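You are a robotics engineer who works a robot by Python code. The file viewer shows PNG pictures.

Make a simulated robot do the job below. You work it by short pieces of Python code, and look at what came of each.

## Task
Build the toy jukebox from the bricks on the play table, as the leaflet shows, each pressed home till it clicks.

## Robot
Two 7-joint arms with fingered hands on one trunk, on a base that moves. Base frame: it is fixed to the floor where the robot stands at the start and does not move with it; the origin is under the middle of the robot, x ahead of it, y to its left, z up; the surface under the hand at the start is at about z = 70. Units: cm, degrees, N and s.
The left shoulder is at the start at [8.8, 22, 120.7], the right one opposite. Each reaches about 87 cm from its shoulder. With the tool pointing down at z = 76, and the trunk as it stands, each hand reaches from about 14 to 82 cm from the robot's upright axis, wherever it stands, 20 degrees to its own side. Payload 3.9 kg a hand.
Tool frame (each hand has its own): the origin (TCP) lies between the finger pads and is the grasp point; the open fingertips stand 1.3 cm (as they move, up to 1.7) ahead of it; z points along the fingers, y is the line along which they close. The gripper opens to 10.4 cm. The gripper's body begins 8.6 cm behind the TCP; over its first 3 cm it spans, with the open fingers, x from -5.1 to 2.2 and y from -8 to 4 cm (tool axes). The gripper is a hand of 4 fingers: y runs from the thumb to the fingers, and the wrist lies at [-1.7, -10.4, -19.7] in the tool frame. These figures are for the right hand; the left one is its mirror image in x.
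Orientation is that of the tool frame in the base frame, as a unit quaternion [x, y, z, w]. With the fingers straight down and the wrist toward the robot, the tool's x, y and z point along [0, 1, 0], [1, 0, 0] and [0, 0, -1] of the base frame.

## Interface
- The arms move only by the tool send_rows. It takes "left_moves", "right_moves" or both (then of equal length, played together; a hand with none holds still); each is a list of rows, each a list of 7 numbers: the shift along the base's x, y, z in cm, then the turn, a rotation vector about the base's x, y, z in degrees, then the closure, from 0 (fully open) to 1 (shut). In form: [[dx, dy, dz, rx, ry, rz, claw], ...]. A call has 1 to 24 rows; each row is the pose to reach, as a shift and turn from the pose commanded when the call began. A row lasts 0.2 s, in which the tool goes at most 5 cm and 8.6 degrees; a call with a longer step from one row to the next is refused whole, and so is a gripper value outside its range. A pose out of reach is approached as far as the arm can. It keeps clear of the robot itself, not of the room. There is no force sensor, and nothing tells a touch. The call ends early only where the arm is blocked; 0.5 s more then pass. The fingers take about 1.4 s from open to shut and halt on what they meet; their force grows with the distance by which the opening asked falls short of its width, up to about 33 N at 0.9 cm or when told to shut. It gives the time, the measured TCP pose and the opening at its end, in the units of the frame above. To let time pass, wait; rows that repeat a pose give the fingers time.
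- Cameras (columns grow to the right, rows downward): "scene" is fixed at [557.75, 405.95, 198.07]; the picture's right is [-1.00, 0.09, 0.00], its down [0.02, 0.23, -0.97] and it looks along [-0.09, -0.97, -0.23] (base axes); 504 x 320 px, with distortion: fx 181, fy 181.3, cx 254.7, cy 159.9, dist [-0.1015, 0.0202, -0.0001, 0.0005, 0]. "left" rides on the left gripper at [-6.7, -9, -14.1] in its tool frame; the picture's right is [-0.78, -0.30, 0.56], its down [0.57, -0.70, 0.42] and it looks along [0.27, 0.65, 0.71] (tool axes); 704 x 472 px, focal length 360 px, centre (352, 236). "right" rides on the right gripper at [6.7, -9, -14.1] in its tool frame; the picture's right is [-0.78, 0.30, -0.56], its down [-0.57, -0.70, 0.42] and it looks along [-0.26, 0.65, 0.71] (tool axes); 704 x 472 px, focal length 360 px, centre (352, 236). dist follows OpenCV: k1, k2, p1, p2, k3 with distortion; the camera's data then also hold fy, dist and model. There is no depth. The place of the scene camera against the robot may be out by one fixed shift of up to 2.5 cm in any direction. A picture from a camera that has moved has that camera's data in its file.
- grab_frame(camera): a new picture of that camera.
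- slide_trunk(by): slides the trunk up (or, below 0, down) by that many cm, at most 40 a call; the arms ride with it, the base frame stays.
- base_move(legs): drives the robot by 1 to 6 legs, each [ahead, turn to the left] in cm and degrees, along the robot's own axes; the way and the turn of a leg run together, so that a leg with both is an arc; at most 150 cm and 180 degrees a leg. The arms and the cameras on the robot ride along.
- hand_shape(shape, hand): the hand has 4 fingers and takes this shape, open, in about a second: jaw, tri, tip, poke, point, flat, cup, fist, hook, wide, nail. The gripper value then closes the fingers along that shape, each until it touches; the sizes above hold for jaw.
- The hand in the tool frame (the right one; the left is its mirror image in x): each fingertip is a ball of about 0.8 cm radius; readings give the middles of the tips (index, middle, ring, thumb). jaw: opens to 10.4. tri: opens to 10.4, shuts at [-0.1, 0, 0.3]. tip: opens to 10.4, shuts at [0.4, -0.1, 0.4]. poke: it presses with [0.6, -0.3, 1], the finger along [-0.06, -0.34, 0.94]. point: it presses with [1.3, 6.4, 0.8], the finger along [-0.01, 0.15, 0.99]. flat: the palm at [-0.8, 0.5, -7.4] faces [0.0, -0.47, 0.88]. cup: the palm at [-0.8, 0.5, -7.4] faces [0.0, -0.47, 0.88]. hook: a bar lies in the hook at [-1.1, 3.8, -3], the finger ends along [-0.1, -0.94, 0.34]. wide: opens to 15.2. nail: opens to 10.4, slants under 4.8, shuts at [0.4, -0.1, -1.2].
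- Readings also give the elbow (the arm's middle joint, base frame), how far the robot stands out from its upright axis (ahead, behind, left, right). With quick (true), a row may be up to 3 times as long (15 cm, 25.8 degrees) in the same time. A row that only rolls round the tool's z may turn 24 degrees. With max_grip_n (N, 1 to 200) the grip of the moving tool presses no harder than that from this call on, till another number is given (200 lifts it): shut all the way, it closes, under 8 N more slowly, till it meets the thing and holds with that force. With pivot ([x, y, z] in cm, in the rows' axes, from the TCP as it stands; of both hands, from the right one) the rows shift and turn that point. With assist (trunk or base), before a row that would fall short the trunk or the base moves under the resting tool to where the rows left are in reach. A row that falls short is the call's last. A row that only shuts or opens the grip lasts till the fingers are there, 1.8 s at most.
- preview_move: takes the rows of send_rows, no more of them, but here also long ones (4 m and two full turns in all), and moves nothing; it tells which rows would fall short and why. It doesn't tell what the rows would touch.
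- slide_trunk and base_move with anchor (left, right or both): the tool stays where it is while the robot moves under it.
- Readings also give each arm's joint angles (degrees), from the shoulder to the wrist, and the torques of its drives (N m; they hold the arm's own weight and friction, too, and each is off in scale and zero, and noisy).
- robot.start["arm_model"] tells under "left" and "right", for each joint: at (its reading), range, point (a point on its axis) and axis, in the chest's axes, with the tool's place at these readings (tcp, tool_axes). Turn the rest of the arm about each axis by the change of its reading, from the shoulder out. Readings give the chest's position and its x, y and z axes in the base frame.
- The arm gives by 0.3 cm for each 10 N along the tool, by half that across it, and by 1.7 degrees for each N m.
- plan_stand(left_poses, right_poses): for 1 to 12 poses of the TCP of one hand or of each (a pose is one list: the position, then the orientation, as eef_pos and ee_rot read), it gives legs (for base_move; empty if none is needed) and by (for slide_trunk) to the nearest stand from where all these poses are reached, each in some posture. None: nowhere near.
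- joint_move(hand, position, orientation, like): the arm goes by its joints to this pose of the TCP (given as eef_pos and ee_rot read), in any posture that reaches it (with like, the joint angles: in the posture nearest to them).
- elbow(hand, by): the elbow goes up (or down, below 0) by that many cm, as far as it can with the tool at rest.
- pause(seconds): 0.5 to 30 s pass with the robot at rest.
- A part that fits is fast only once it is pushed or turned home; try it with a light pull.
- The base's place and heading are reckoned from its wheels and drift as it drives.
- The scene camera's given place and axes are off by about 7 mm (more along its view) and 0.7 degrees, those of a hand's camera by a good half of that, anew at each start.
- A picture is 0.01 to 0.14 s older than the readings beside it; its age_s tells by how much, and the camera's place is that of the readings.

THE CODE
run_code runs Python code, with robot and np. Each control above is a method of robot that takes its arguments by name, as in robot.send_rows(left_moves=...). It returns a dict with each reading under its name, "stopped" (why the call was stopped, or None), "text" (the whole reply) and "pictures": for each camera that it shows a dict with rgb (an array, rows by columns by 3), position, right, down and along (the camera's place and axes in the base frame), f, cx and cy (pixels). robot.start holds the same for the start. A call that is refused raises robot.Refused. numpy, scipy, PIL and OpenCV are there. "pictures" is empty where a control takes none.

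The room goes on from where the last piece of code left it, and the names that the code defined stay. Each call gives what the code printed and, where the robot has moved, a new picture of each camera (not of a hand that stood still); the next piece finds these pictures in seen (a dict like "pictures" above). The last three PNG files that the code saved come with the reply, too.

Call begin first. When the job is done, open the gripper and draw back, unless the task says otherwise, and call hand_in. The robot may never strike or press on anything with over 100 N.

Request:
begin()

```text
The code runs in /workdir/runs/start0.
time: 0.0
left_eef_pos: [56.39, 4.09, 110.47]
left_ee_rot: [0.708, 0.707, 0.0, 0.0]
left_opening: 10.38
left_shape: jaw
left_fingertips: [[-1.21, 5.91, 0.36], [1.09, 6.05, 0.43], [3.53, 6.05, 0.0], [-0.03, -6.04, 0.06]]
left_joint angles: [59.5, 36.0, -40.4, 117.3, 40.6, -107.4, 66.0]
left_joint torques: [10.47, 3.77, 4.92, 1.88, -0.89, 0.04, -0.06]
left_elbow: [33.74, 32.93, 111.03]
right_eef_pos: [40.01, -36.92, 94.94]
right_ee_rot: [0.708, 0.707, 0.0, 0.001]
right_opening: 10.37
right_shape: jaw
right_fingertips: [[1.22, 5.93, 0.3], [-1.03, 6.04, 0.48], [-3.55, 5.85, -0.04], [-0.02, -6.02, 0.08]]
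right_joint angles: [-58.9, 81.1, 34.5, 143.8, 48.1, -46.8, 46.5]
right_joint torques: [2.66, 4.64, 8.13, 1.52, -1.08, 0.53, -0.03]
right_elbow: [-3.14, -49.83, 121.25]
trunk travel left (down, up): [-65.0, 29.0]
robot x, y, heading: [0.4, -0.07, -0.0]
stands out: [64.1, 23.5, 40.0, 56.8]
chest position: [0.07, -0.14, 119.62]
chest axes: [[1.0, 0.0, -0.0001], [0.0, 1.0, 0.0001], [0.0001, -0.0001, 1.0]]
at 0 s; pictures: scene, right, left
```

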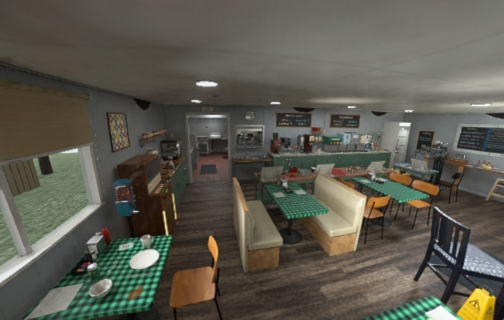

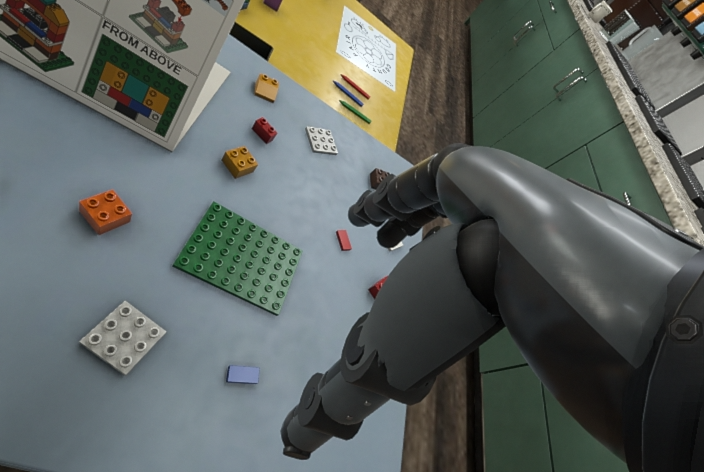

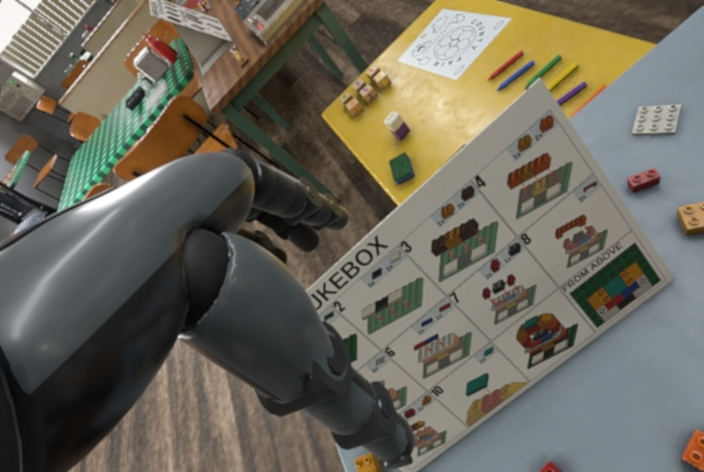

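```python
import numpy as np, cv2, json
from PIL import Image
print(robot.start.keys())
for k,v in robot.start['pictures'].items():
    print(k,{a:(b if a!='rgb' else b.shape) for a,b in v.items()})
print(robot.start['arm_model'])
for k in ['left','right']:
    im=Image.fromarray(robot.start['pictures'][k]['rgb']); im.resize((1408,944),Image.LANCZOS).save(f's_{k}.png')
print([m for m in dir(robot) if not m.startswith('_')])
```

```text
dict_keys(['stopped', 'text', 'time', 'left_eef_pos', 'left_ee_rot', 'left_opening', 'left_shape', 'left_fingertips', 'left_joint angles', 'left_joint torques', 'left_elbow', 'right_eef_pos', 'right_ee_rot', 'right_opening', 'right_shape', 'right_fingertips', 'right_joint angles', 'right_joint torques', 'right_elbow', 'trunk travel left (down, up)', 'robot x, y, heading', 'stands out', 'chest position', 'chest axes', 'pictures', 'arm_model'])
scene {'position': array([557.75, 405.95, 198.07]), 'right': array([-0.9956,  0.0935,  0.    ]), 'down': array([ 0.0213,  0.2265, -0.9738]), 'along': array([-0.091 , -0.9695, -0.2275]), 'f': 181.0, 'cx': 254.7, 'cy': 159.9, 'fy': 181.3, 'dist': array([-1.015e-01,  2.020e-02, -1.000e-04,  5.000e-04,  0.000e+00]), 'model': 'radial', 'age_s': 0.124, 'rgb': (320, 504, 3)}
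right {'position': array([ 31.03, -30.21, 109.11]), 'right': array([ 0.2955, -0.7767,  0.5562]), 'down': array([-0.7015, -0.5717, -0.4255]), 'along': array([ 0.6485, -0.2644, -0.7138]), 'f': 360.2, 'cx': 352.0, 'cy': 236.0, 'age_s': 0.121, 'rgb': (472, 704, 3)}
left {'position': array([ 47.38,  -2.76, 124.72]), 'right': array([-0.296 , -0.7763, -0.5566]), 'down': array([-0.7014,  0.5722, -0.4251]), 'along': array([ 0.6484,  0.2645, -0.7139]), 'f': 360.2, 'cx': 352.0, 'cy': 236.0, 'age_s': 0.128, 'rgb': (472, 704, 3)}
{'left': {'at': [59.51, 35.96, -40.43, 117.25, 40.55, -107.43, 66.02], 'range': [[-66.0, 170.0], [-23.0, 147.0], [-147.0, 147.0], [2.0, 144.0], [-164.0, 164.0], [-115.0, 115.0], [-172.0, 172.0]], 'point': [[6.98, 15.37, 0.01], [8.75, 22.02, 0.97], [15.83, 25.92, -2.18], [34.03, 32.78, -8.52], [38.38, 23.44, -3.86], [45.87, 5.74, 10.47], [49.18, 5.74, 6.08]], 'axis': [[0.0, -0.9554, -0.2954], [0.5073, -0.2546, 0.8233], [-0.8159, -0.4493, 0.3639], [-0.1179, -0.4868, -0.8655], [-0.1295, 0.8717, -0.4726], [-0.7297, -0.4065, -0.5498], [-0.6018, -0.0001, 0.7987]], 'slides': [False, False, False, False, False, False, False], 'tcp': [56.32, 4.06, -9.18], 'tool_axes': [[-0.0002, 1.0, 0.0], [1.0, 0.0002, -0.0001], [-0.0001, 0.0, -1.0]]}, 'right': {'at': [-58.92, 81.05, 34.5, 143.81, 48.09, -46.76, 46.47], 'range': [[-66.0, 170.0], [-23.0, 147.0], [-147.0, 147.0], [2.0, 144.0], [-164.0, 164.0], [-115.0, 115.0], [-172.0, 172.0]], 'point': [[6.98, -15.34, 0.01], [5.22, -22.0, 0.96], [1.95, -30.02, 1.38], [-3.12, -49.84, 1.31], [7.15, -46.6, -2.12], [29.56, -38.59, -5.13], [32.86, -38.59, -9.52]], 'axis': [[0.0, -0.9553, 0.2956], [-0.5163, 0.2532, 0.8181], [-0.3773, -0.9249, 0.0481], [0.3413, -0.0905, 0.9356], [0.8128, 0.5283, -0.2454], [0.5793, -0.6887, 0.436], [0.6015,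 0.0002, -0.7989]], 'slides': [False, False, False, False, False, False, False], 'tcp': [39.99, -36.91, -24.78], 'tool_axes': [[-0.0002, 1.0, 0.0001], [1.0, 0.0002, -0.0004], [-0.0004, 0.0001, -1.0]]}}
['Refused', 'start']
at 0 s; pictures: s_left.png, s_right.png
```

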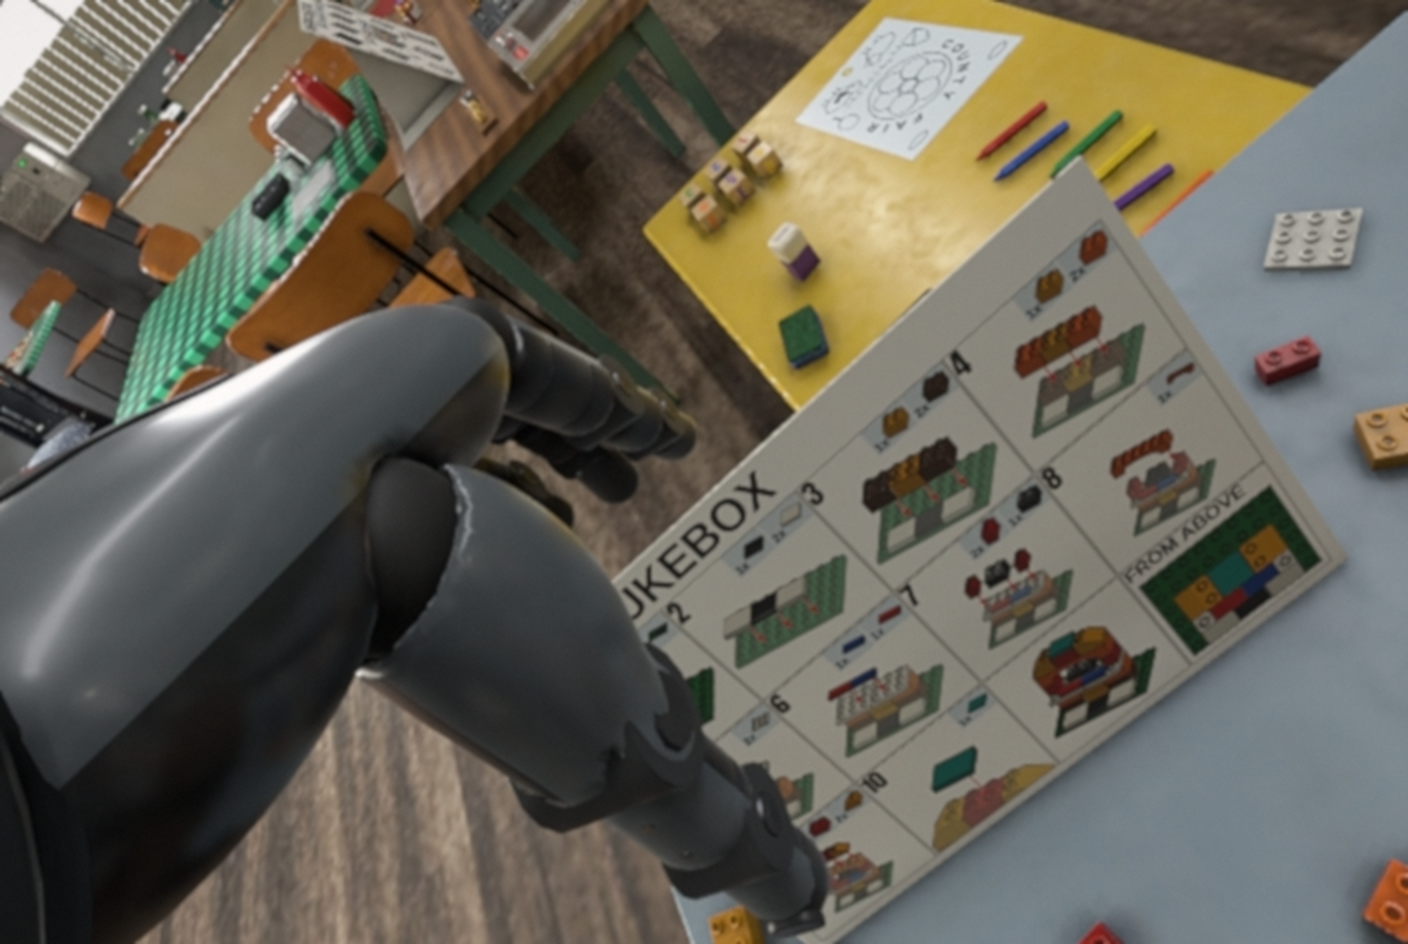

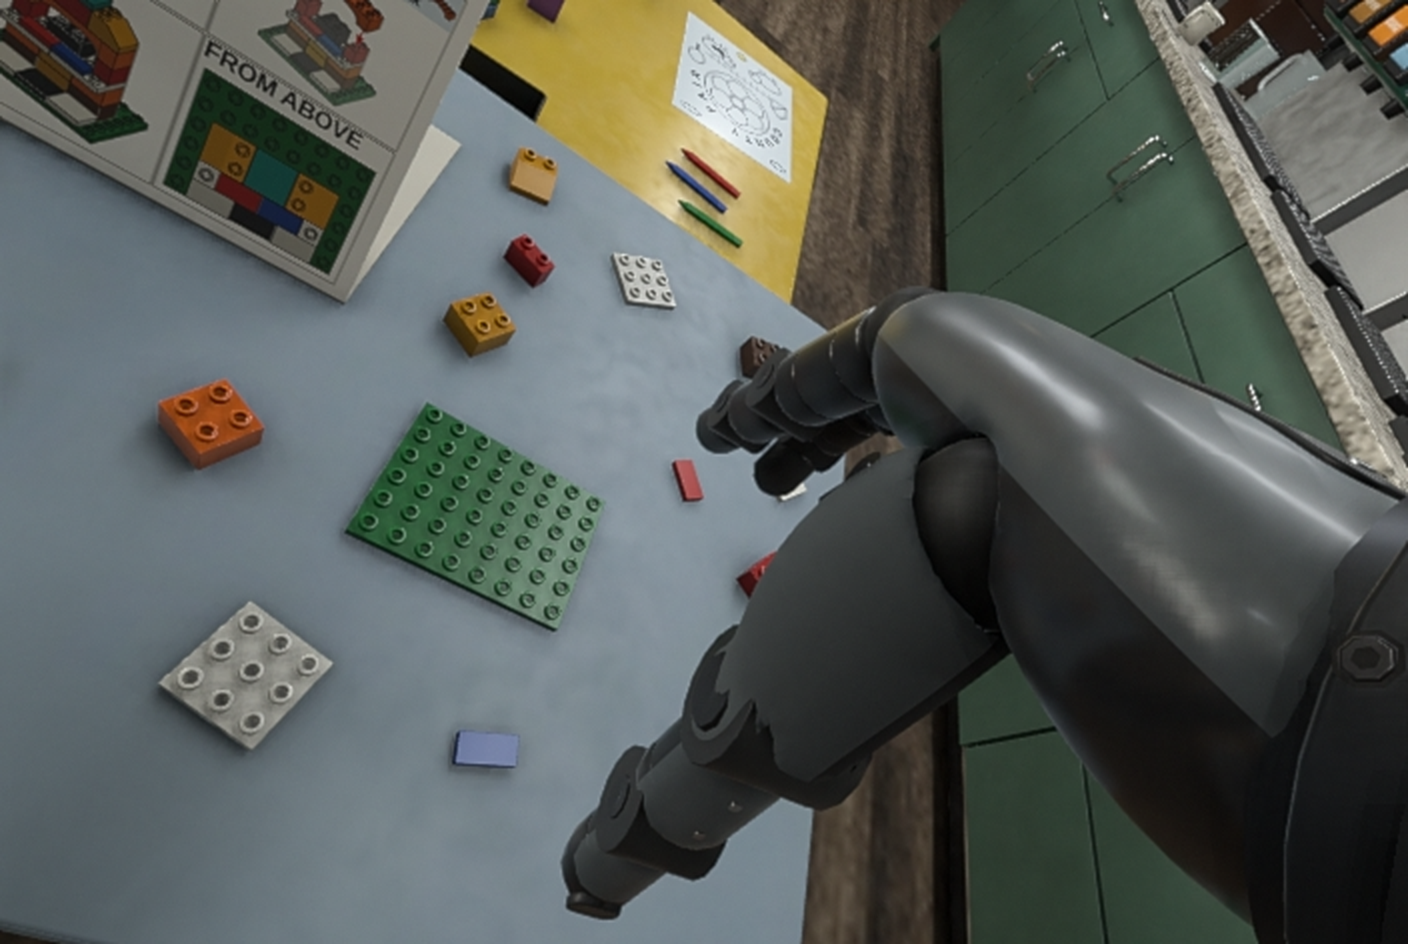

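```python
from scipy.spatial.transform import Rotation as Rot
np.set_printoptions(precision=2,suppress=True,linewidth=160)
def ray(p,u,v):
    d=np.array(p['along'])+np.array(p['right'])*(u-p['cx'])/p['f']+np.array(p['down'])*(v-p['cy'])/p['f']
    return np.array(p['position']),d/np.linalg.norm(d)
def onz(p,u,v,z):
    o,d=ray(p,u,v); return o+d*(z-o[2])/d[2]
def proj(p,X):
    X=np.asarray(X,float)-np.array(p['position'])
    z=X@np.array(p['along'])
    return np.stack([p['cx']+p['f']*(X@np.array(p['right']))/z,p['cy']+p['f']*(X@np.array(p['down']))/z],-1)
def tri(obs):
    A=np.zeros((3,3));b=np.zeros(3)
    for p,u,v in obs:
        o,d=ray(p,u,v);M=np.eye(3)-np.outer(d,d);A+=M;b+=M@o
    X=np.linalg.solve(A,b)
    return X,[proj(p,X)-np.array([u,v]) for p,u,v in obs]
R0=robot.start['pictures']['right'];L0=robot.start['pictures']['left']
print('leaflet corner',tri([(R0,172,150.5),(L0,674,279)]))
print('white plate',tri([(R0,322,140),(L0,657,119)]))
print('red',tri([(R0,264,126),(L0,645,176)]))
for n,(u,v) in dict(g1=(214,202),g2=(302,251),g3=(278,315),g4=(173,266)).items(): print(n,onz(R0,u,v,70.3))
for n,(u,v) in dict(tr=(540,80),bl=(405,472),br=(674,279)).items(): print(n,onz(L0,u,v,70))
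print(robot.start['text'])
```

```text
leaflet corner (array([ 60.58, -18.63,  69.53]), [array([-0.92,  0.14]), array([ 0.05, -0.84])])
white plate (array([ 80.14, -33.06,  69.92]), [array([-0.14,  0.01]), array([ 0.06, -0.13])])
red (array([ 72.74, -25.09,  71.36]), [array([ 1.44, -0.35]), array([-0.25,  1.64])])
g1 [ 57.36 -26.4   70.3 ]
g2 [ 58.78 -38.87  70.3 ]
g3 [ 49.31 -39.91  70.3 ]
g4 [ 47.8  -27.41  70.3 ]
tr [100.59 -28.68  70.  ]
bl [54.78 23.99 70.  ]
br [ 60.39 -18.42  70.  ]
time: 0.0
left_eef_pos: [56.39, 4.09, 110.47]
left_ee_rot: [0.708, 0.707, 0.0, 0.0]
left_opening: 10.38
left_shape: jaw
left_fingertips: [[-1.21, 5.91, 0.36], [1.09, 6.05, 0.43], [3.53, 6.05, 0.0], [-0.03, -6.04, 0.06]]
left_joint angles: [59.5, 36.0, -40.4, 117.3, 40.6, -107.4, 66.0]
left_joint torques: [10.47, 3.77, 4.92, 1.88, -0.89, 0.04, -0.06]
left_elbow: [33.74, 32.93, 111.03]
right_eef_pos: [40.01, -36.92, 94.94]
right_ee_rot: [0.708, 0.707, 0.0, 0.001]
right_opening: 10.37
right_shape: jaw
right_fingertips: [[1.22, 5.93, 0.3], [-1.03, 6.04, 0.48], [-3.55, 5.85, -0.04], [-0.02, -6.02, 0.08]]
right_joint angles: [-58.9, 81.1, 34.5, 143.8, 48.1, -46.8, 46.5]
right_joint torques: [2.66, 4.64, 8.13, 1.52, -1.08, 0.53, -0.03]
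right_elbow: [-3.14, -49.83, 121.25]
trunk travel left (down, up): [-65.0, 29.0]
robot x, y, heading: [0.4, -0.07, -0.0]
stands out: [64.1, 23.5, 40.0, 56.8]
chest position: [0.07, -0.14, 119.62]
chest axes: [[1.0, 0.0, -0.0001], [0.0, 1.0, 0.0001], [0.0001, -0.0001, 1.0]]
at 0 s; pictures: none, as the robot has not moved
```

```python
import time
S={'last':robot.start}
CMD={h:[np.array(robot.start[h+'_eef_pos'],float),Rot.from_quat(robot.start[h+'_ee_rot'])] for h in('left','right')}
GRIP={'left':0.,'right':0.}
LOG=[]
def upd(r):
    S['last']=r; return r
def pose(h,r=None):
    r=r or S['last']; return np.array(r[h+'_eef_pos'],float),Rot.from_quat(r[h+'_ee_rot'])
def sync(h):
    CMD[h]=list(pose(h))
DOWN=Rot.from_matrix(np.array([[0,1,0],[1,0,0],[0,0,-1.]]).T)
def Rz(a): return Rot.from_euler('z',a,degrees=True)
def Ry(a): return Rot.from_euler('y',a,degrees=True)
def Rx(a): return Rot.from_euler('x',a,degrees=True)
def mkrows(h,p,R,g,step,astep):
    p0,R0_=CMD[h]
    dp=np.array(p,float)-p0; rv=(R*R0_.inv()).as_rotvec(degrees=True)
    n=max(1,int(np.ceil(np.linalg.norm(dp)/step-1e-6)),int(np.ceil(np.linalg.norm(rv)/astep-1e-6)))
    return dp,rv,n
def move(h,p=None,R=None,g=None,step=4.0,astep=7.5,hold=0,quiet=False,**kw):
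    if p is None: p=CMD[h][0]
    if R is None: R=CMD[h][1]
    if g is None: g=GRIP[h]
    p=np.array(p,float)
    while True:
        dp,rv,n=mkrows(h,p,R,g,step,astep)
        m=min(n,24-hold)
        rows=[list(map(float,list(dp*(i+1)/n)+list(rv*(i+1)/n)+[g])) for i in range(m)]
        if m==n: rows+= [rows[-1]]*hold
        r=upd(robot.send_rows(**{h+'_moves':rows},**kw))
        GRIP[h]=g
        CMD[h]=[CMD[h][0]+dp*m/n,Rot.from_rotvec(rv*m/n,degrees=True)*CMD[h][1]]
        pm,Rm=pose(h)
        if r['stopped']:
            print('STOPPED',r['stopped'],'at',pm); sync(h); return r
        if m==n: break
    if not quiet: print(h,'at',pm,'err',pm-p,'rot err',(Rm*R.inv()).as_rotvec(degrees=True),'open',r[h+'_opening'],'t',r['time'])
    return r
def preview(h,p,R):
    dp,rv,n=mkrows(h,p,R,0,4,8)
    n=min(n,24)
    rows=[list(map(float,list(dp*(i+1)/n)+list(rv*(i+1)/n)+[GRIP[h]])) for i in range(n)]
    return robot.preview_move(**{h+'_moves':rows})['text']
PICS=[]
def snap(c='right'):
    r=robot.grab_frame(camera=c); p=r['pictures'][c]
    if c!='scene':
        p['tool']=pose(c,r if c+'_eef_pos' in r else None)
    PICS.append(p); p['id']=len(PICS)-1
    return p
def save(p,name,box=None,sc=2):
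    im=Image.fromarray(p['rgb'])
    if box: im=im.crop(box)
    im.resize((int(im.width*sc),int(im.height*sc)),Image.LANCZOS).save(name)
r=move('left',[45,25,112]); print(r['text'])
r=robot.grab_frame(camera='left'); print(r.keys(), r['text'])
```

```text
left at [ 46.08  23.2  112.3 ] err [ 1.08 -1.8   0.3 ] rot err [0.08 0.24 0.08] open 10.38 t 2.0
time: 2.0
left_eef_pos: [46.08, 23.2, 112.3]
left_ee_rot: [0.707, 0.707, -0.001, -0.002]
left_opening: 10.38
left_shape: jaw
left_fingertips: [[-1.21, 5.91, 0.36], [1.09, 6.05, 0.43], [3.53, 6.05, 0.0], [-0.03, -6.04, 0.06]]
left_joint angles: [27.1, 51.5, -0.6, 143.9, 53.6, -114.5, 49.7]
left_joint torques: [7.41, 8.32, 2.51, 1.37, -0.72, 0.28, -0.08]
left_elbow: [21.59, 43.73, 105.48]
left hand out of reach, approached as far as the arm can: row 6 (row 6: joint 4, 6 at its end (1 is at the shoulder); short by 2.1 cm and 0.0 degrees)
right_eef_pos: [40.04, -36.94, 94.91]
right_ee_rot: [0.708, 0.707, 0.0, 0.0]
right_opening: 10.37
right_shape: jaw
right_fingertips: [[1.22, 5.93, 0.3], [-1.03, 6.04, 0.48], [-3.55, 5.85, -0.04], [-0.02, -6.02, 0.08]]
right_joint angles: [-59.0, 81.1, 34.7, 143.8, 48.2, -46.8, 46.4]
right_joint torques: [3.01, 4.93, 7.92, 1.63, -1.1, 0.55, 0.01]
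right_elbow: [-2.97, -49.97, 121.01]
left joints allow a turn about the tool's z of: [230.0, 0.0]
trunk travel left (down, up): [-65.0, 29.0]
robot x, y, heading: [0.4, -0.07, -0.0]
stands out: [53.8, 23.5, 51.4, 56.8]
chest position: [0.08, 0.01, 119.69]
chest axes: [[1.0, -0.0001, -0.0004], [0.0001, 1.0, 0.0002], [0.0004, -0.0002, 1.0]]
dict_keys(['stopped', 'text', 'taken', 'pictures']) taken
at 2 s; pictures: scene, left
```

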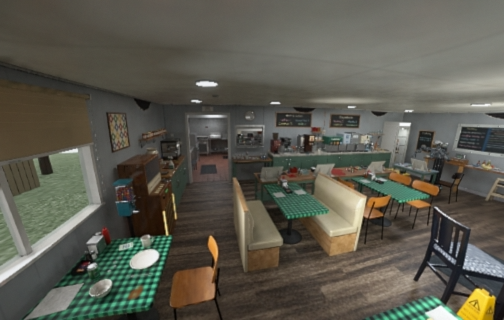

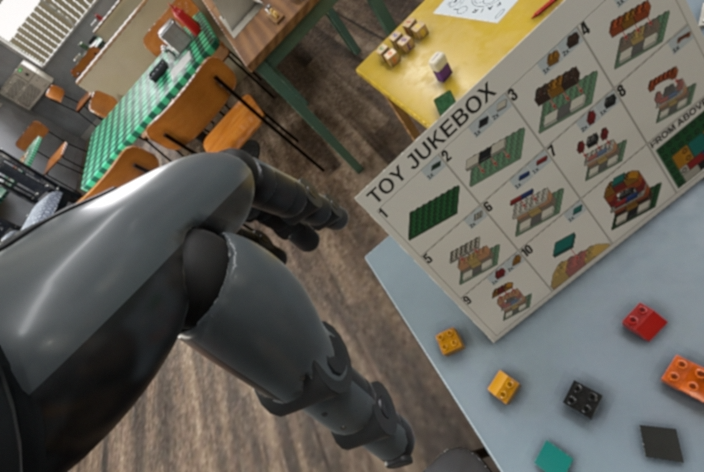

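```python
sync('left')
L1=seen['left']
print(L1.keys())
BL=onz(L1,493,342,70);BR=np.array([60.45,-18.5,70]);print(BL)
e=(BL-BR)/np.linalg.norm(BL-BR);print(e,np.linalg.norm(BL-BR))
def onplane(p,u,v,X0,n):
    o,d=ray(p,u,v); return o+d*((X0-o)@n)/(d@n)
TL=onplane(L1,356,198,BL,e);TR=onplane(L0,540,80,BR,e);print(TL,TR)
for n,(u,v) in dict(a=(449,340),b=(503,385),c=(582,398),d=(645,320),e=(688,378),f=(661,440),g=(553,457)).items(): print(n,onz(L1,u,v,71))
print('table',onz(L1,365,257,70),onz(L1,497,470,70),onz(R0,403,471,70),onz(R0,405,300,70),onz(R0,412,165,70),onz(R0,232,38,70),onz(R0,0,459,70))
save(L1,'a.png',(340,0,704,472),3)
```

```text
dict_keys(['position', 'right', 'down', 'along', 'f', 'cx', 'cy', 'age_s', 'rgb'])
[54.33 23.36 70.  ]
[-0.14  0.99  0.  ] 42.3094971757727
[71.96 25.94 93.47] [ 75.25 -16.33  96.06]
a [57.49 28.85 71.  ]
b [48.49 25.16 71.  ]
c [43.25 17.66 71.  ]
d [47.57  6.29 71.  ]
e [40.69  7.27 71.  ]
f [36.81 13.54 71.  ]
g [39.23 24.38 71.  ]
table [81.23 36.43 70.  ] [40.38 31.55 70.  ] [ 41.   -62.24  70.  ] [ 62.39 -56.76  70.  ] [ 91.88 -50.67  70.  ] [ 86.04 -12.07  70.  ] [ 29.11 -26.59  70.  ]
at 2 s; pictures: a.png
```

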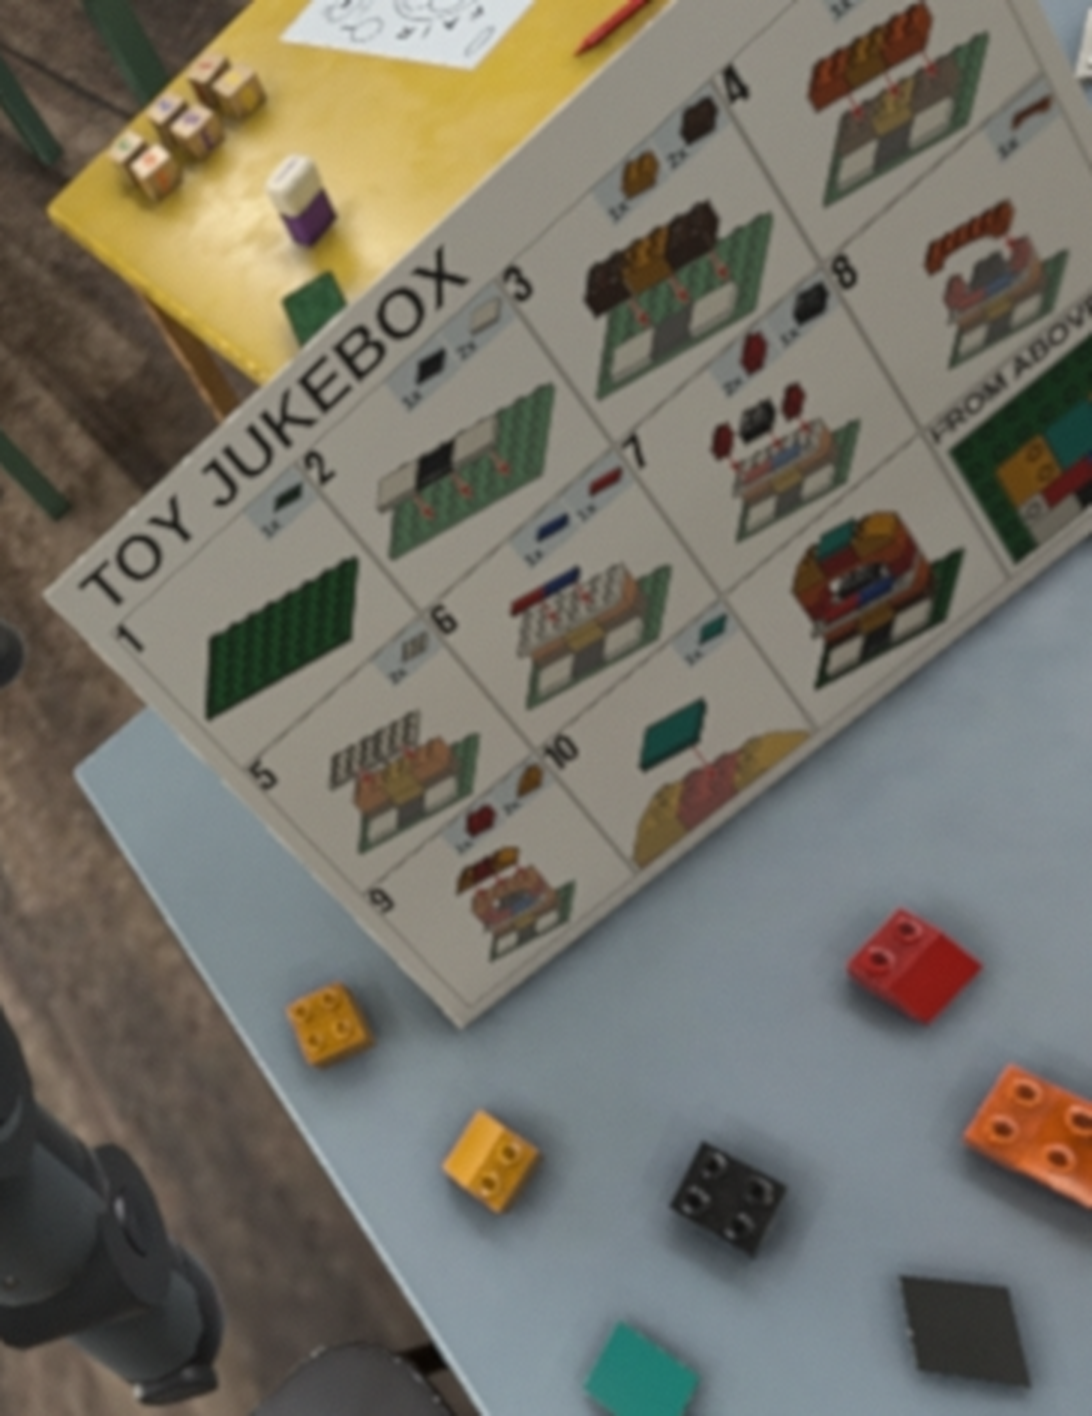

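```python
_move=move
def move(h,p=None,R=None,g=None,step=4.0,astep=7.5,hold=0,quiet=False,**kw):
    if p is None: p=CMD[h][0]
    if R is None: R=CMD[h][1]
    if g is None: g=GRIP[h]
    p=np.array(p,float)
    while True:
        dp,rv,n=mkrows(h,p,R,g,step,astep)
        m=min(n,24-hold)
        rows=[list(map(float,list(dp*(i+1)/n)+list(rv*(i+1)/n)+[g])) for i in range(m)]
        if m==n: rows+= [rows[-1]]*hold
        r=upd(robot.send_rows(**{h+'_moves':rows},**kw))
        GRIP[h]=g
        CMD[h]=[CMD[h][0]+dp*m/n,Rot.from_rotvec(rv*m/n,degrees=True)*CMD[h][1]]
        pm,Rm=pose(h)
        extra=[l for l in r['text'].split('\n') if not any(l.startswith(s) for s in ('time','left_','right_','trunk travel','robot x','stands','chest','left joints allow','right joints allow'))]
        if extra: print(extra)
        if r['stopped'] or 'out of reach' in r['text']:
            print('STOPPED',r['stopped'],'at',pm); sync(h); r['fail']=True; return r
        if m==n: break
    if not quiet: print(h,'at',pm,'err',pm-p,'rot err',(Rm*R.inv()).as_rotvec(degrees=True),'open',r[h+'_opening'],'t',r['time'])
    return r
def snap(c='right'):
    r=robot.grab_frame(camera=c); p=r['pictures'][c]
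    if c!='scene': p['tool']=pose(c)
    PICS.append(p); p['id']=len(PICS)-1
    return p
# camera in tool frame
CAM={}
for h in('left','right'):
    p=robot.start['pictures'][h];t,R=pose(h,robot.start)
    CAM[h]=(R.inv().apply(p['position']-t),R.inv().as_matrix()@np.array([p['right'],p['down'],p['along']]).T)
    print(CAM[h])
def lookpose(h,C,T,uv,Rref=DOWN):
    c,M=CAM[h]; dt=M@np.array([(uv[0]-352)/360.2,(uv[1]-236)/360.2,1]);dt/=np.linalg.norm(dt)
    a=Rref.apply(dt);b=np.array(T,float)-C;b/=np.linalg.norm(b)
    ax=np.cross(a,b);ang=np.arctan2(np.linalg.norm(ax),a@b)
    R=Rot.from_rotvec(ax/np.linalg.norm(ax)*ang)*Rref
    return np.array(C)-R.apply(c),R
LU=-e; back=np.array([e[1],-e[0],0]); th=np.radians(32); LV=back*np.sin(th)+np.array([0,0,np.cos(th)]); LN=np.cross(LU,LV)
print(LU,LV,LN)
move('left',[52,42,105])
T=BL+31*LU+15*LV
p,R=lookpose('right',T+28*LN+np.array([0,0,3]),T,(200,220)); print(p,(R*DOWN.inv()).as_rotvec(degrees=True))
print(preview('right',p,R))
```

```text
(array([ -6.86,  -9.  , -14.25]), array([[-0.78,  0.57,  0.27],
       [-0.29, -0.7 ,  0.65],
       [ 0.56,  0.43,  0.71]]))
(array([  6.68,  -8.97, -14.19]), array([[-0.78, -0.57, -0.26],
       [ 0.3 , -0.7 ,  0.65],
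       [-0.55,  0.43,  0.72]]))
[ 0.14 -0.99 -0.  ] [0.52 0.08 0.85] [-0.84 -0.12  0.53]
left at [ 52.14  42.12 104.9 ] err [ 0.14  0.12 -0.1 ] rot err [-0.16  0.16  0.32] open 10.38 t 3.8
[ 56.8  -15.74  90.39] [  2.87 -21.81  -0.42]
every row is in reach
right fingertips at the last pose, as now bent (base frame): [[62.4, -14.6, 92.4], [62.5, -16.9, 92.2], [62.3, -19.3, 92.4], [51.3, -15.6, 88.1]]
at 4 s; pictures: scene, left
```

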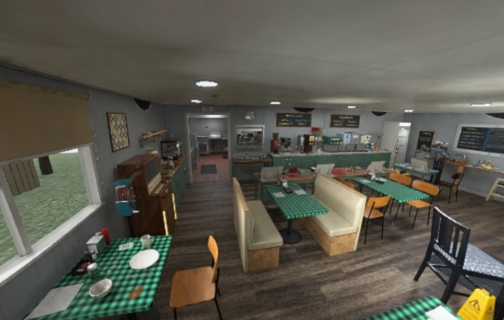

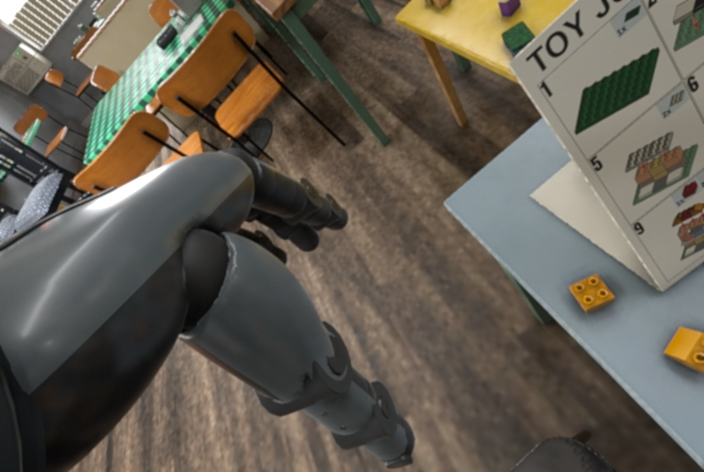

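```python
move('right',p,R)
def rect(p,O,U,V,ur,vr,ppc,interp=cv2.INTER_CUBIC):
    us=np.arange(ur[0],ur[1],1/ppc);vs=np.arange(vr[1],vr[0],-1/ppc)
    uu,vv=np.meshgrid(us,vs)
    X=np.array(O)+uu[...,None]*np.array(U)+vv[...,None]*np.array(V)
    q=proj(p,X).astype(np.float32)
    return cv2.remap(p['rgb'],q[...,0]-0.5,q[...,1]-0.5,interp)
P=snap()
def bright(im,g=1.5): return np.clip(im.astype(float)*g,0,255).astype(np.uint8)
Image.fromarray(bright(rect(P,BL,LU,LV,(-2,44),(-2,32),32))).save('a.png')
```

```text
right at [ 56.81 -15.7   90.3 ] err [ 0.01  0.04 -0.09] rot err [ 0.04 -0.04  0.1 ] open 10.39 t 6.0
at 6 s; pictures: scene, right, a.png
```

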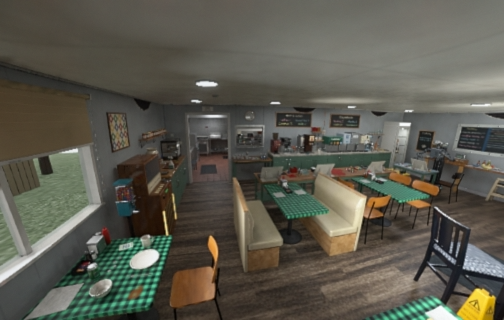

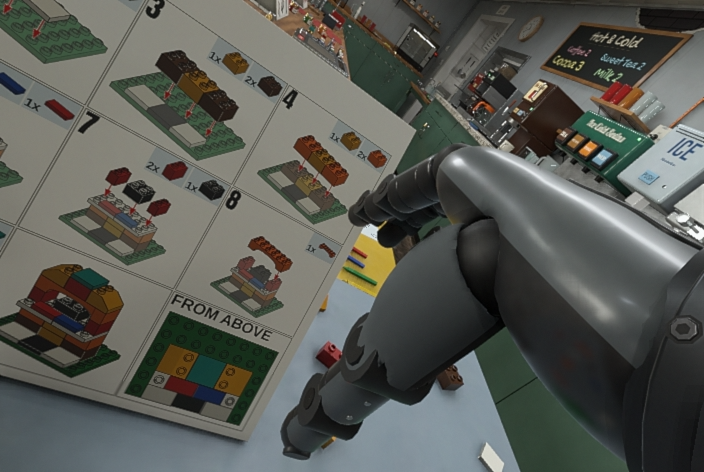

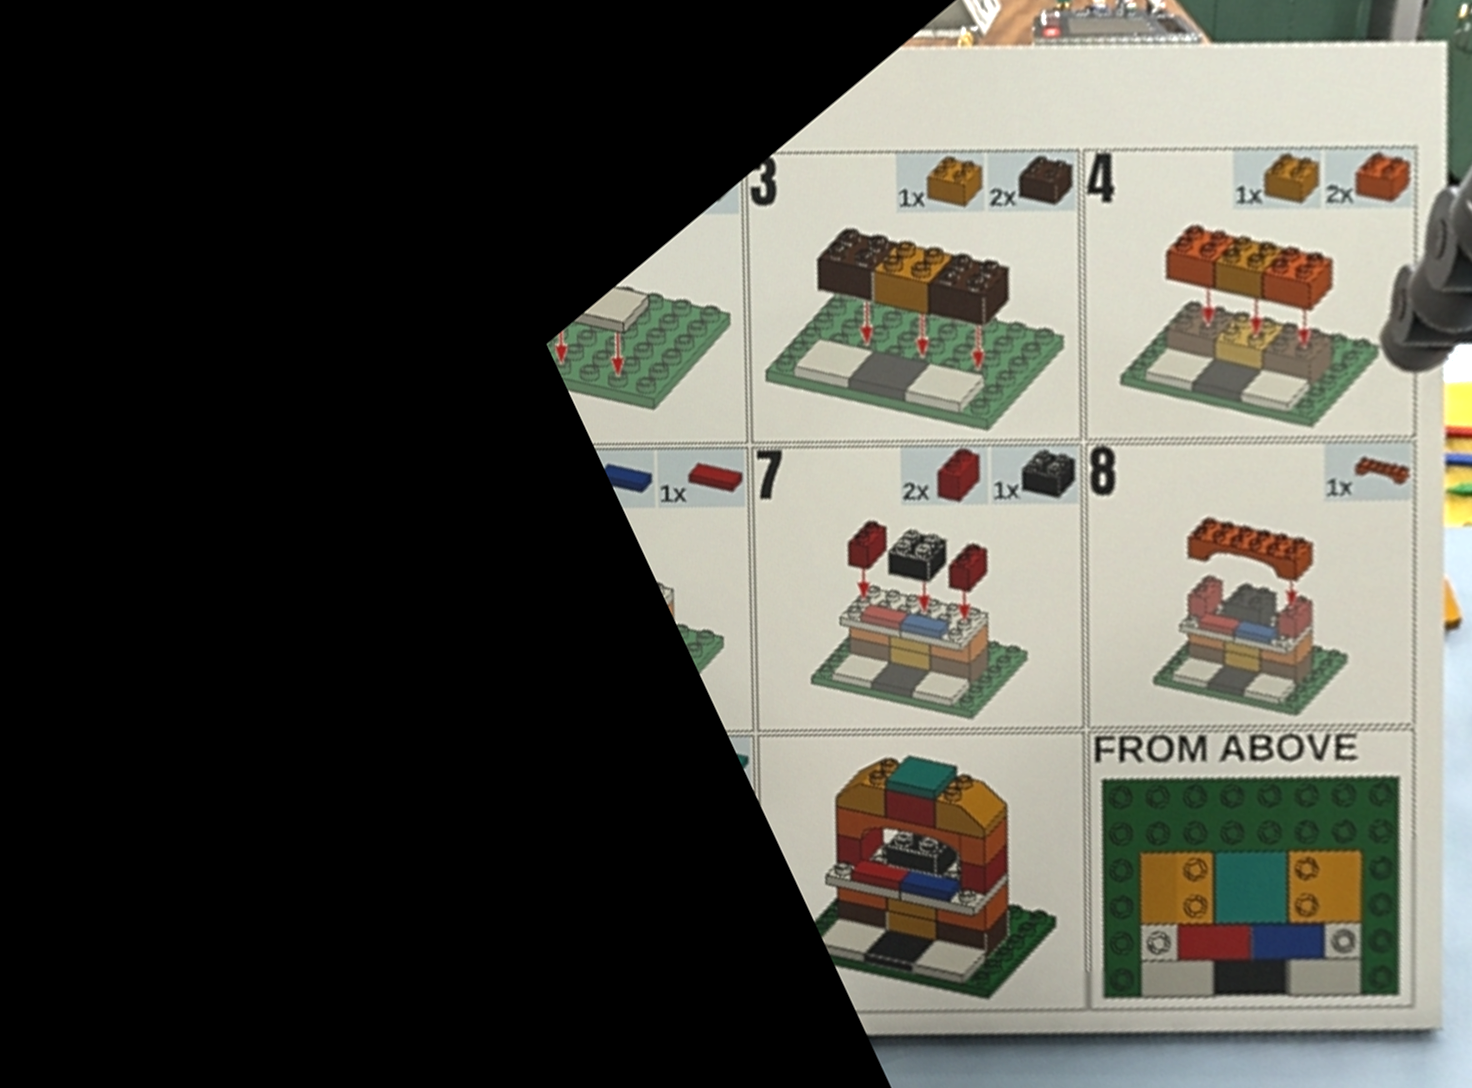

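```python
PA=P
T=BL+11*LU+14*LV
p,R=lookpose('right',T+27*LN+np.array([0,0,2]),T,(200,220)); print(p,(R*DOWN.inv()).as_rotvec(degrees=True))
print(preview('right',p,R))
move('right',p,R)
PB=snap()
Image.fromarray(bright(rect(PB,BL,LU,LV,(-2,26),(-2,32),40))).save('a.png')
```

```text
[54.47  4.13 88.34] [  3.09 -23.25  -0.43]
every row is in reach
right fingertips at the last pose, as now bent (base frame): [[60.0, 5.3, 90.5], [60.1, 3.0, 90.3], [60.0, 0.5, 90.5], [49.0, 4.2, 85.9]]
right at [54.6   4.   88.24] err [ 0.13 -0.13 -0.1 ] rot err [ 0.08 -0.11  0.45] open 10.39 t 8.0
at 8 s; pictures: scene, right, a.png
```

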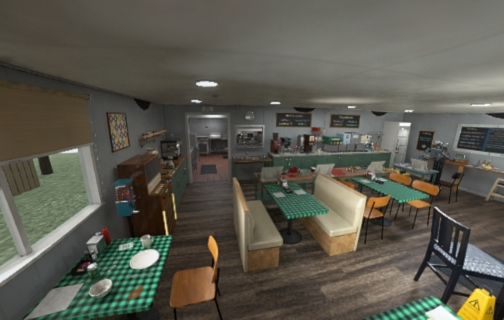

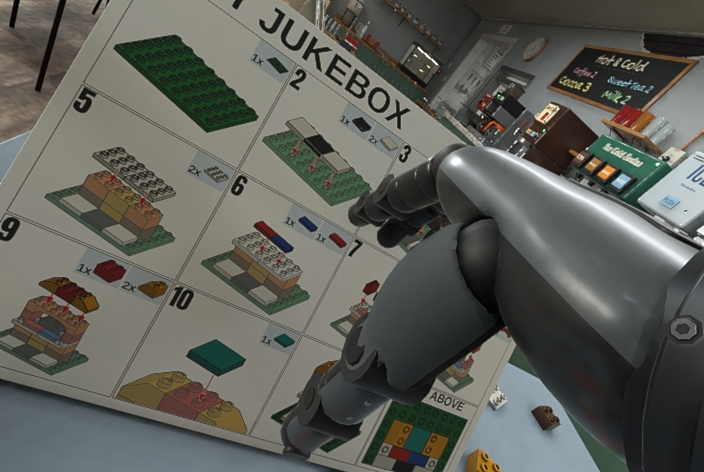

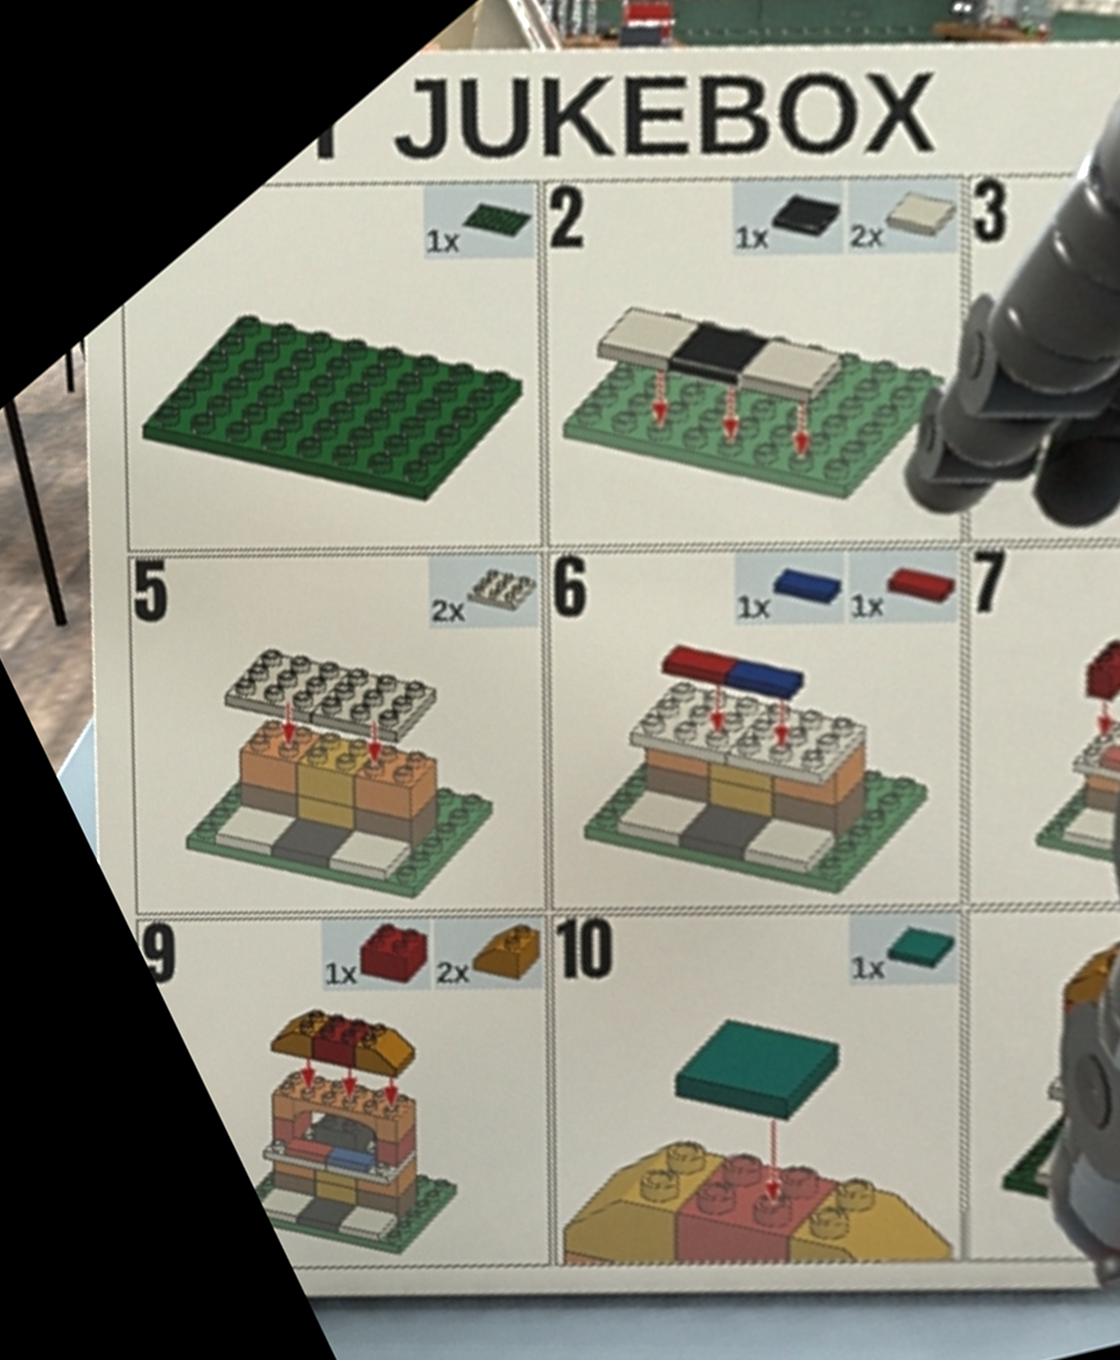

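```python
Image.fromarray(bright(rect(PA,BL,LU,LV,(21,43),(8,19),70),1.7)).save('a.png')
Image.fromarray(bright(rect(PA,BL,LU,LV,(21,43),(0,10),70),1.7)).save('b.png')
Image.fromarray(bright(rect(PA,BL,LU,LV,(21,43),(18,28),70),1.7)).save('c.png')
```

```text
at 8 s; pictures: a.png, b.png, c.png
```

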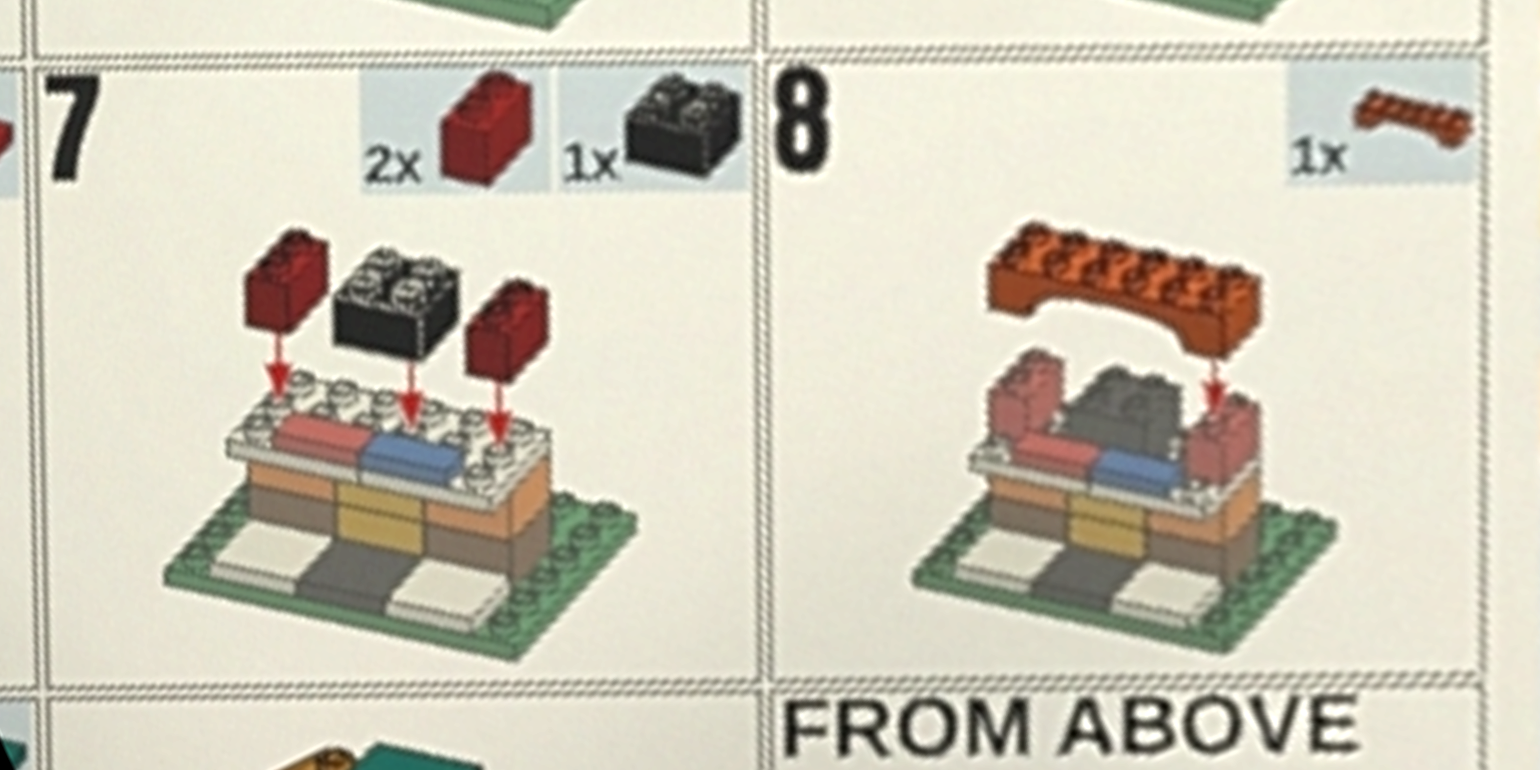

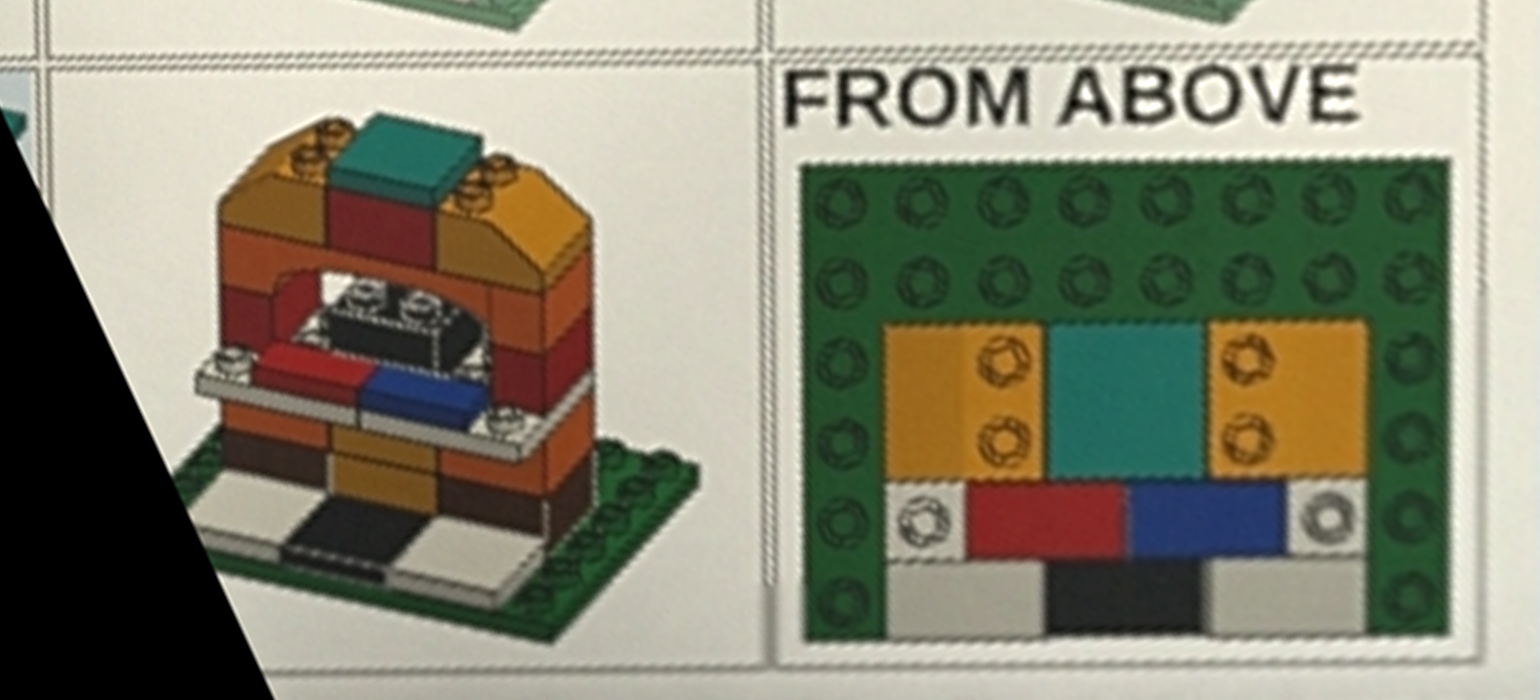

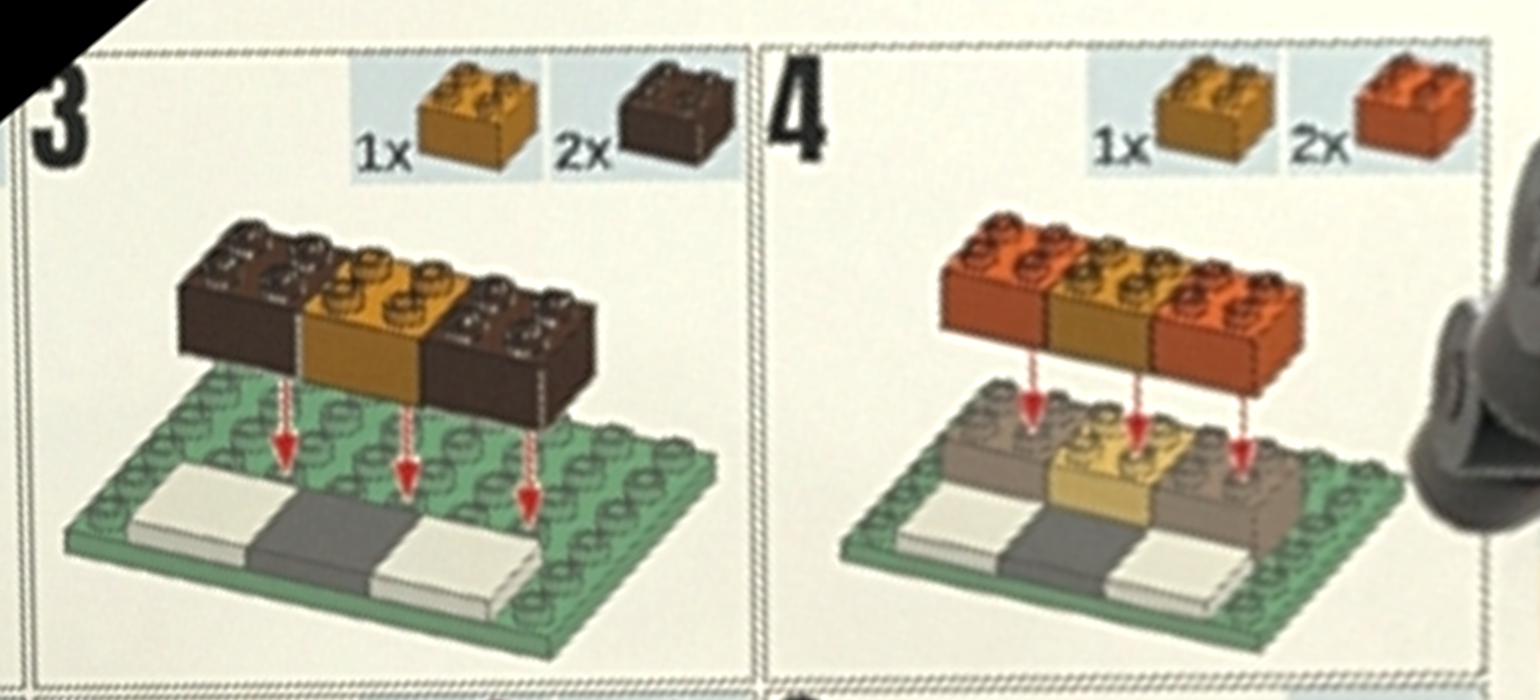

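```python
def ortho(p,xr,yr,z,ppc):
    # picture: up = +x, right = -y
    return rect(p,[0,0,z],[0,-1,0],[1,0,0],(-yr[1],-yr[0]),xr,ppc)
def grid(im,xr,yr,ppc,st=5):
    im=im.copy()
    for x in np.arange(np.ceil(xr[0]/st)*st,xr[1],st):
        v=int((xr[1]-x)*ppc); cv2.line(im,(0,v),(12,v),(255,255,0),1); cv2.putText(im,'%g'%x,(14,v+4),0,0.45,(255,255,0),1)
        for y in np.arange(np.ceil(yr[0]/st)*st,yr[1],st):
            cv2.drawMarker(im,(int((yr[1]-y)*ppc),v),(255,255,0),cv2.MARKER_CROSS,5,1)
    for y in np.arange(np.ceil(yr[0]/st)*st,yr[1],st):
        u=int((yr[1]-y)*ppc); cv2.putText(im,'%g'%y,(u-10,14),0,0.45,(255,255,0),1)
    return im
Rs=Ry(15)*DOWN
SV=[]
for pp in ([42,0,92],[42,-22,92]):
    print(preview('right',pp,Rs))
    r=move('right',pp,Rs)
    SV.append(snap())
xr=(20,75);yr=(-45,40)
for i,p in enumerate(SV):
    Image.fromarray(grid(ortho(p,xr,yr,71,16),xr,yr,16)).save('ab'[i]+'.png')
```

```text
every row is in reach
right fingertips at the last pose, as now bent (base frame): [[47.6, 1.2, 90.2], [47.7, -1.1, 90.1], [47.8, -3.5, 90.4], [36.2, 0.0, 93.5]]
right at [42.   -0.07 92.01] err [ 0.   -0.07  0.01] rot err [ 0.21 -0.06  0.38] open 10.4 t 9.7
every row is in reach
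right fingertips at the last pose, as now bent (base frame): [[47.6, -20.8, 90.2], [47.7, -23.1, 90.1], [47.8, -25.5, 90.4], [36.2, -22.0, 93.5]]
right at [ 42.   -22.14  91.71] err [ 0.   -0.14 -0.29] rot err [ 0.38  0.03 -0.21] open 10.4 t 11.4
at 11 s; pictures: scene, right, a.png, b.png
```

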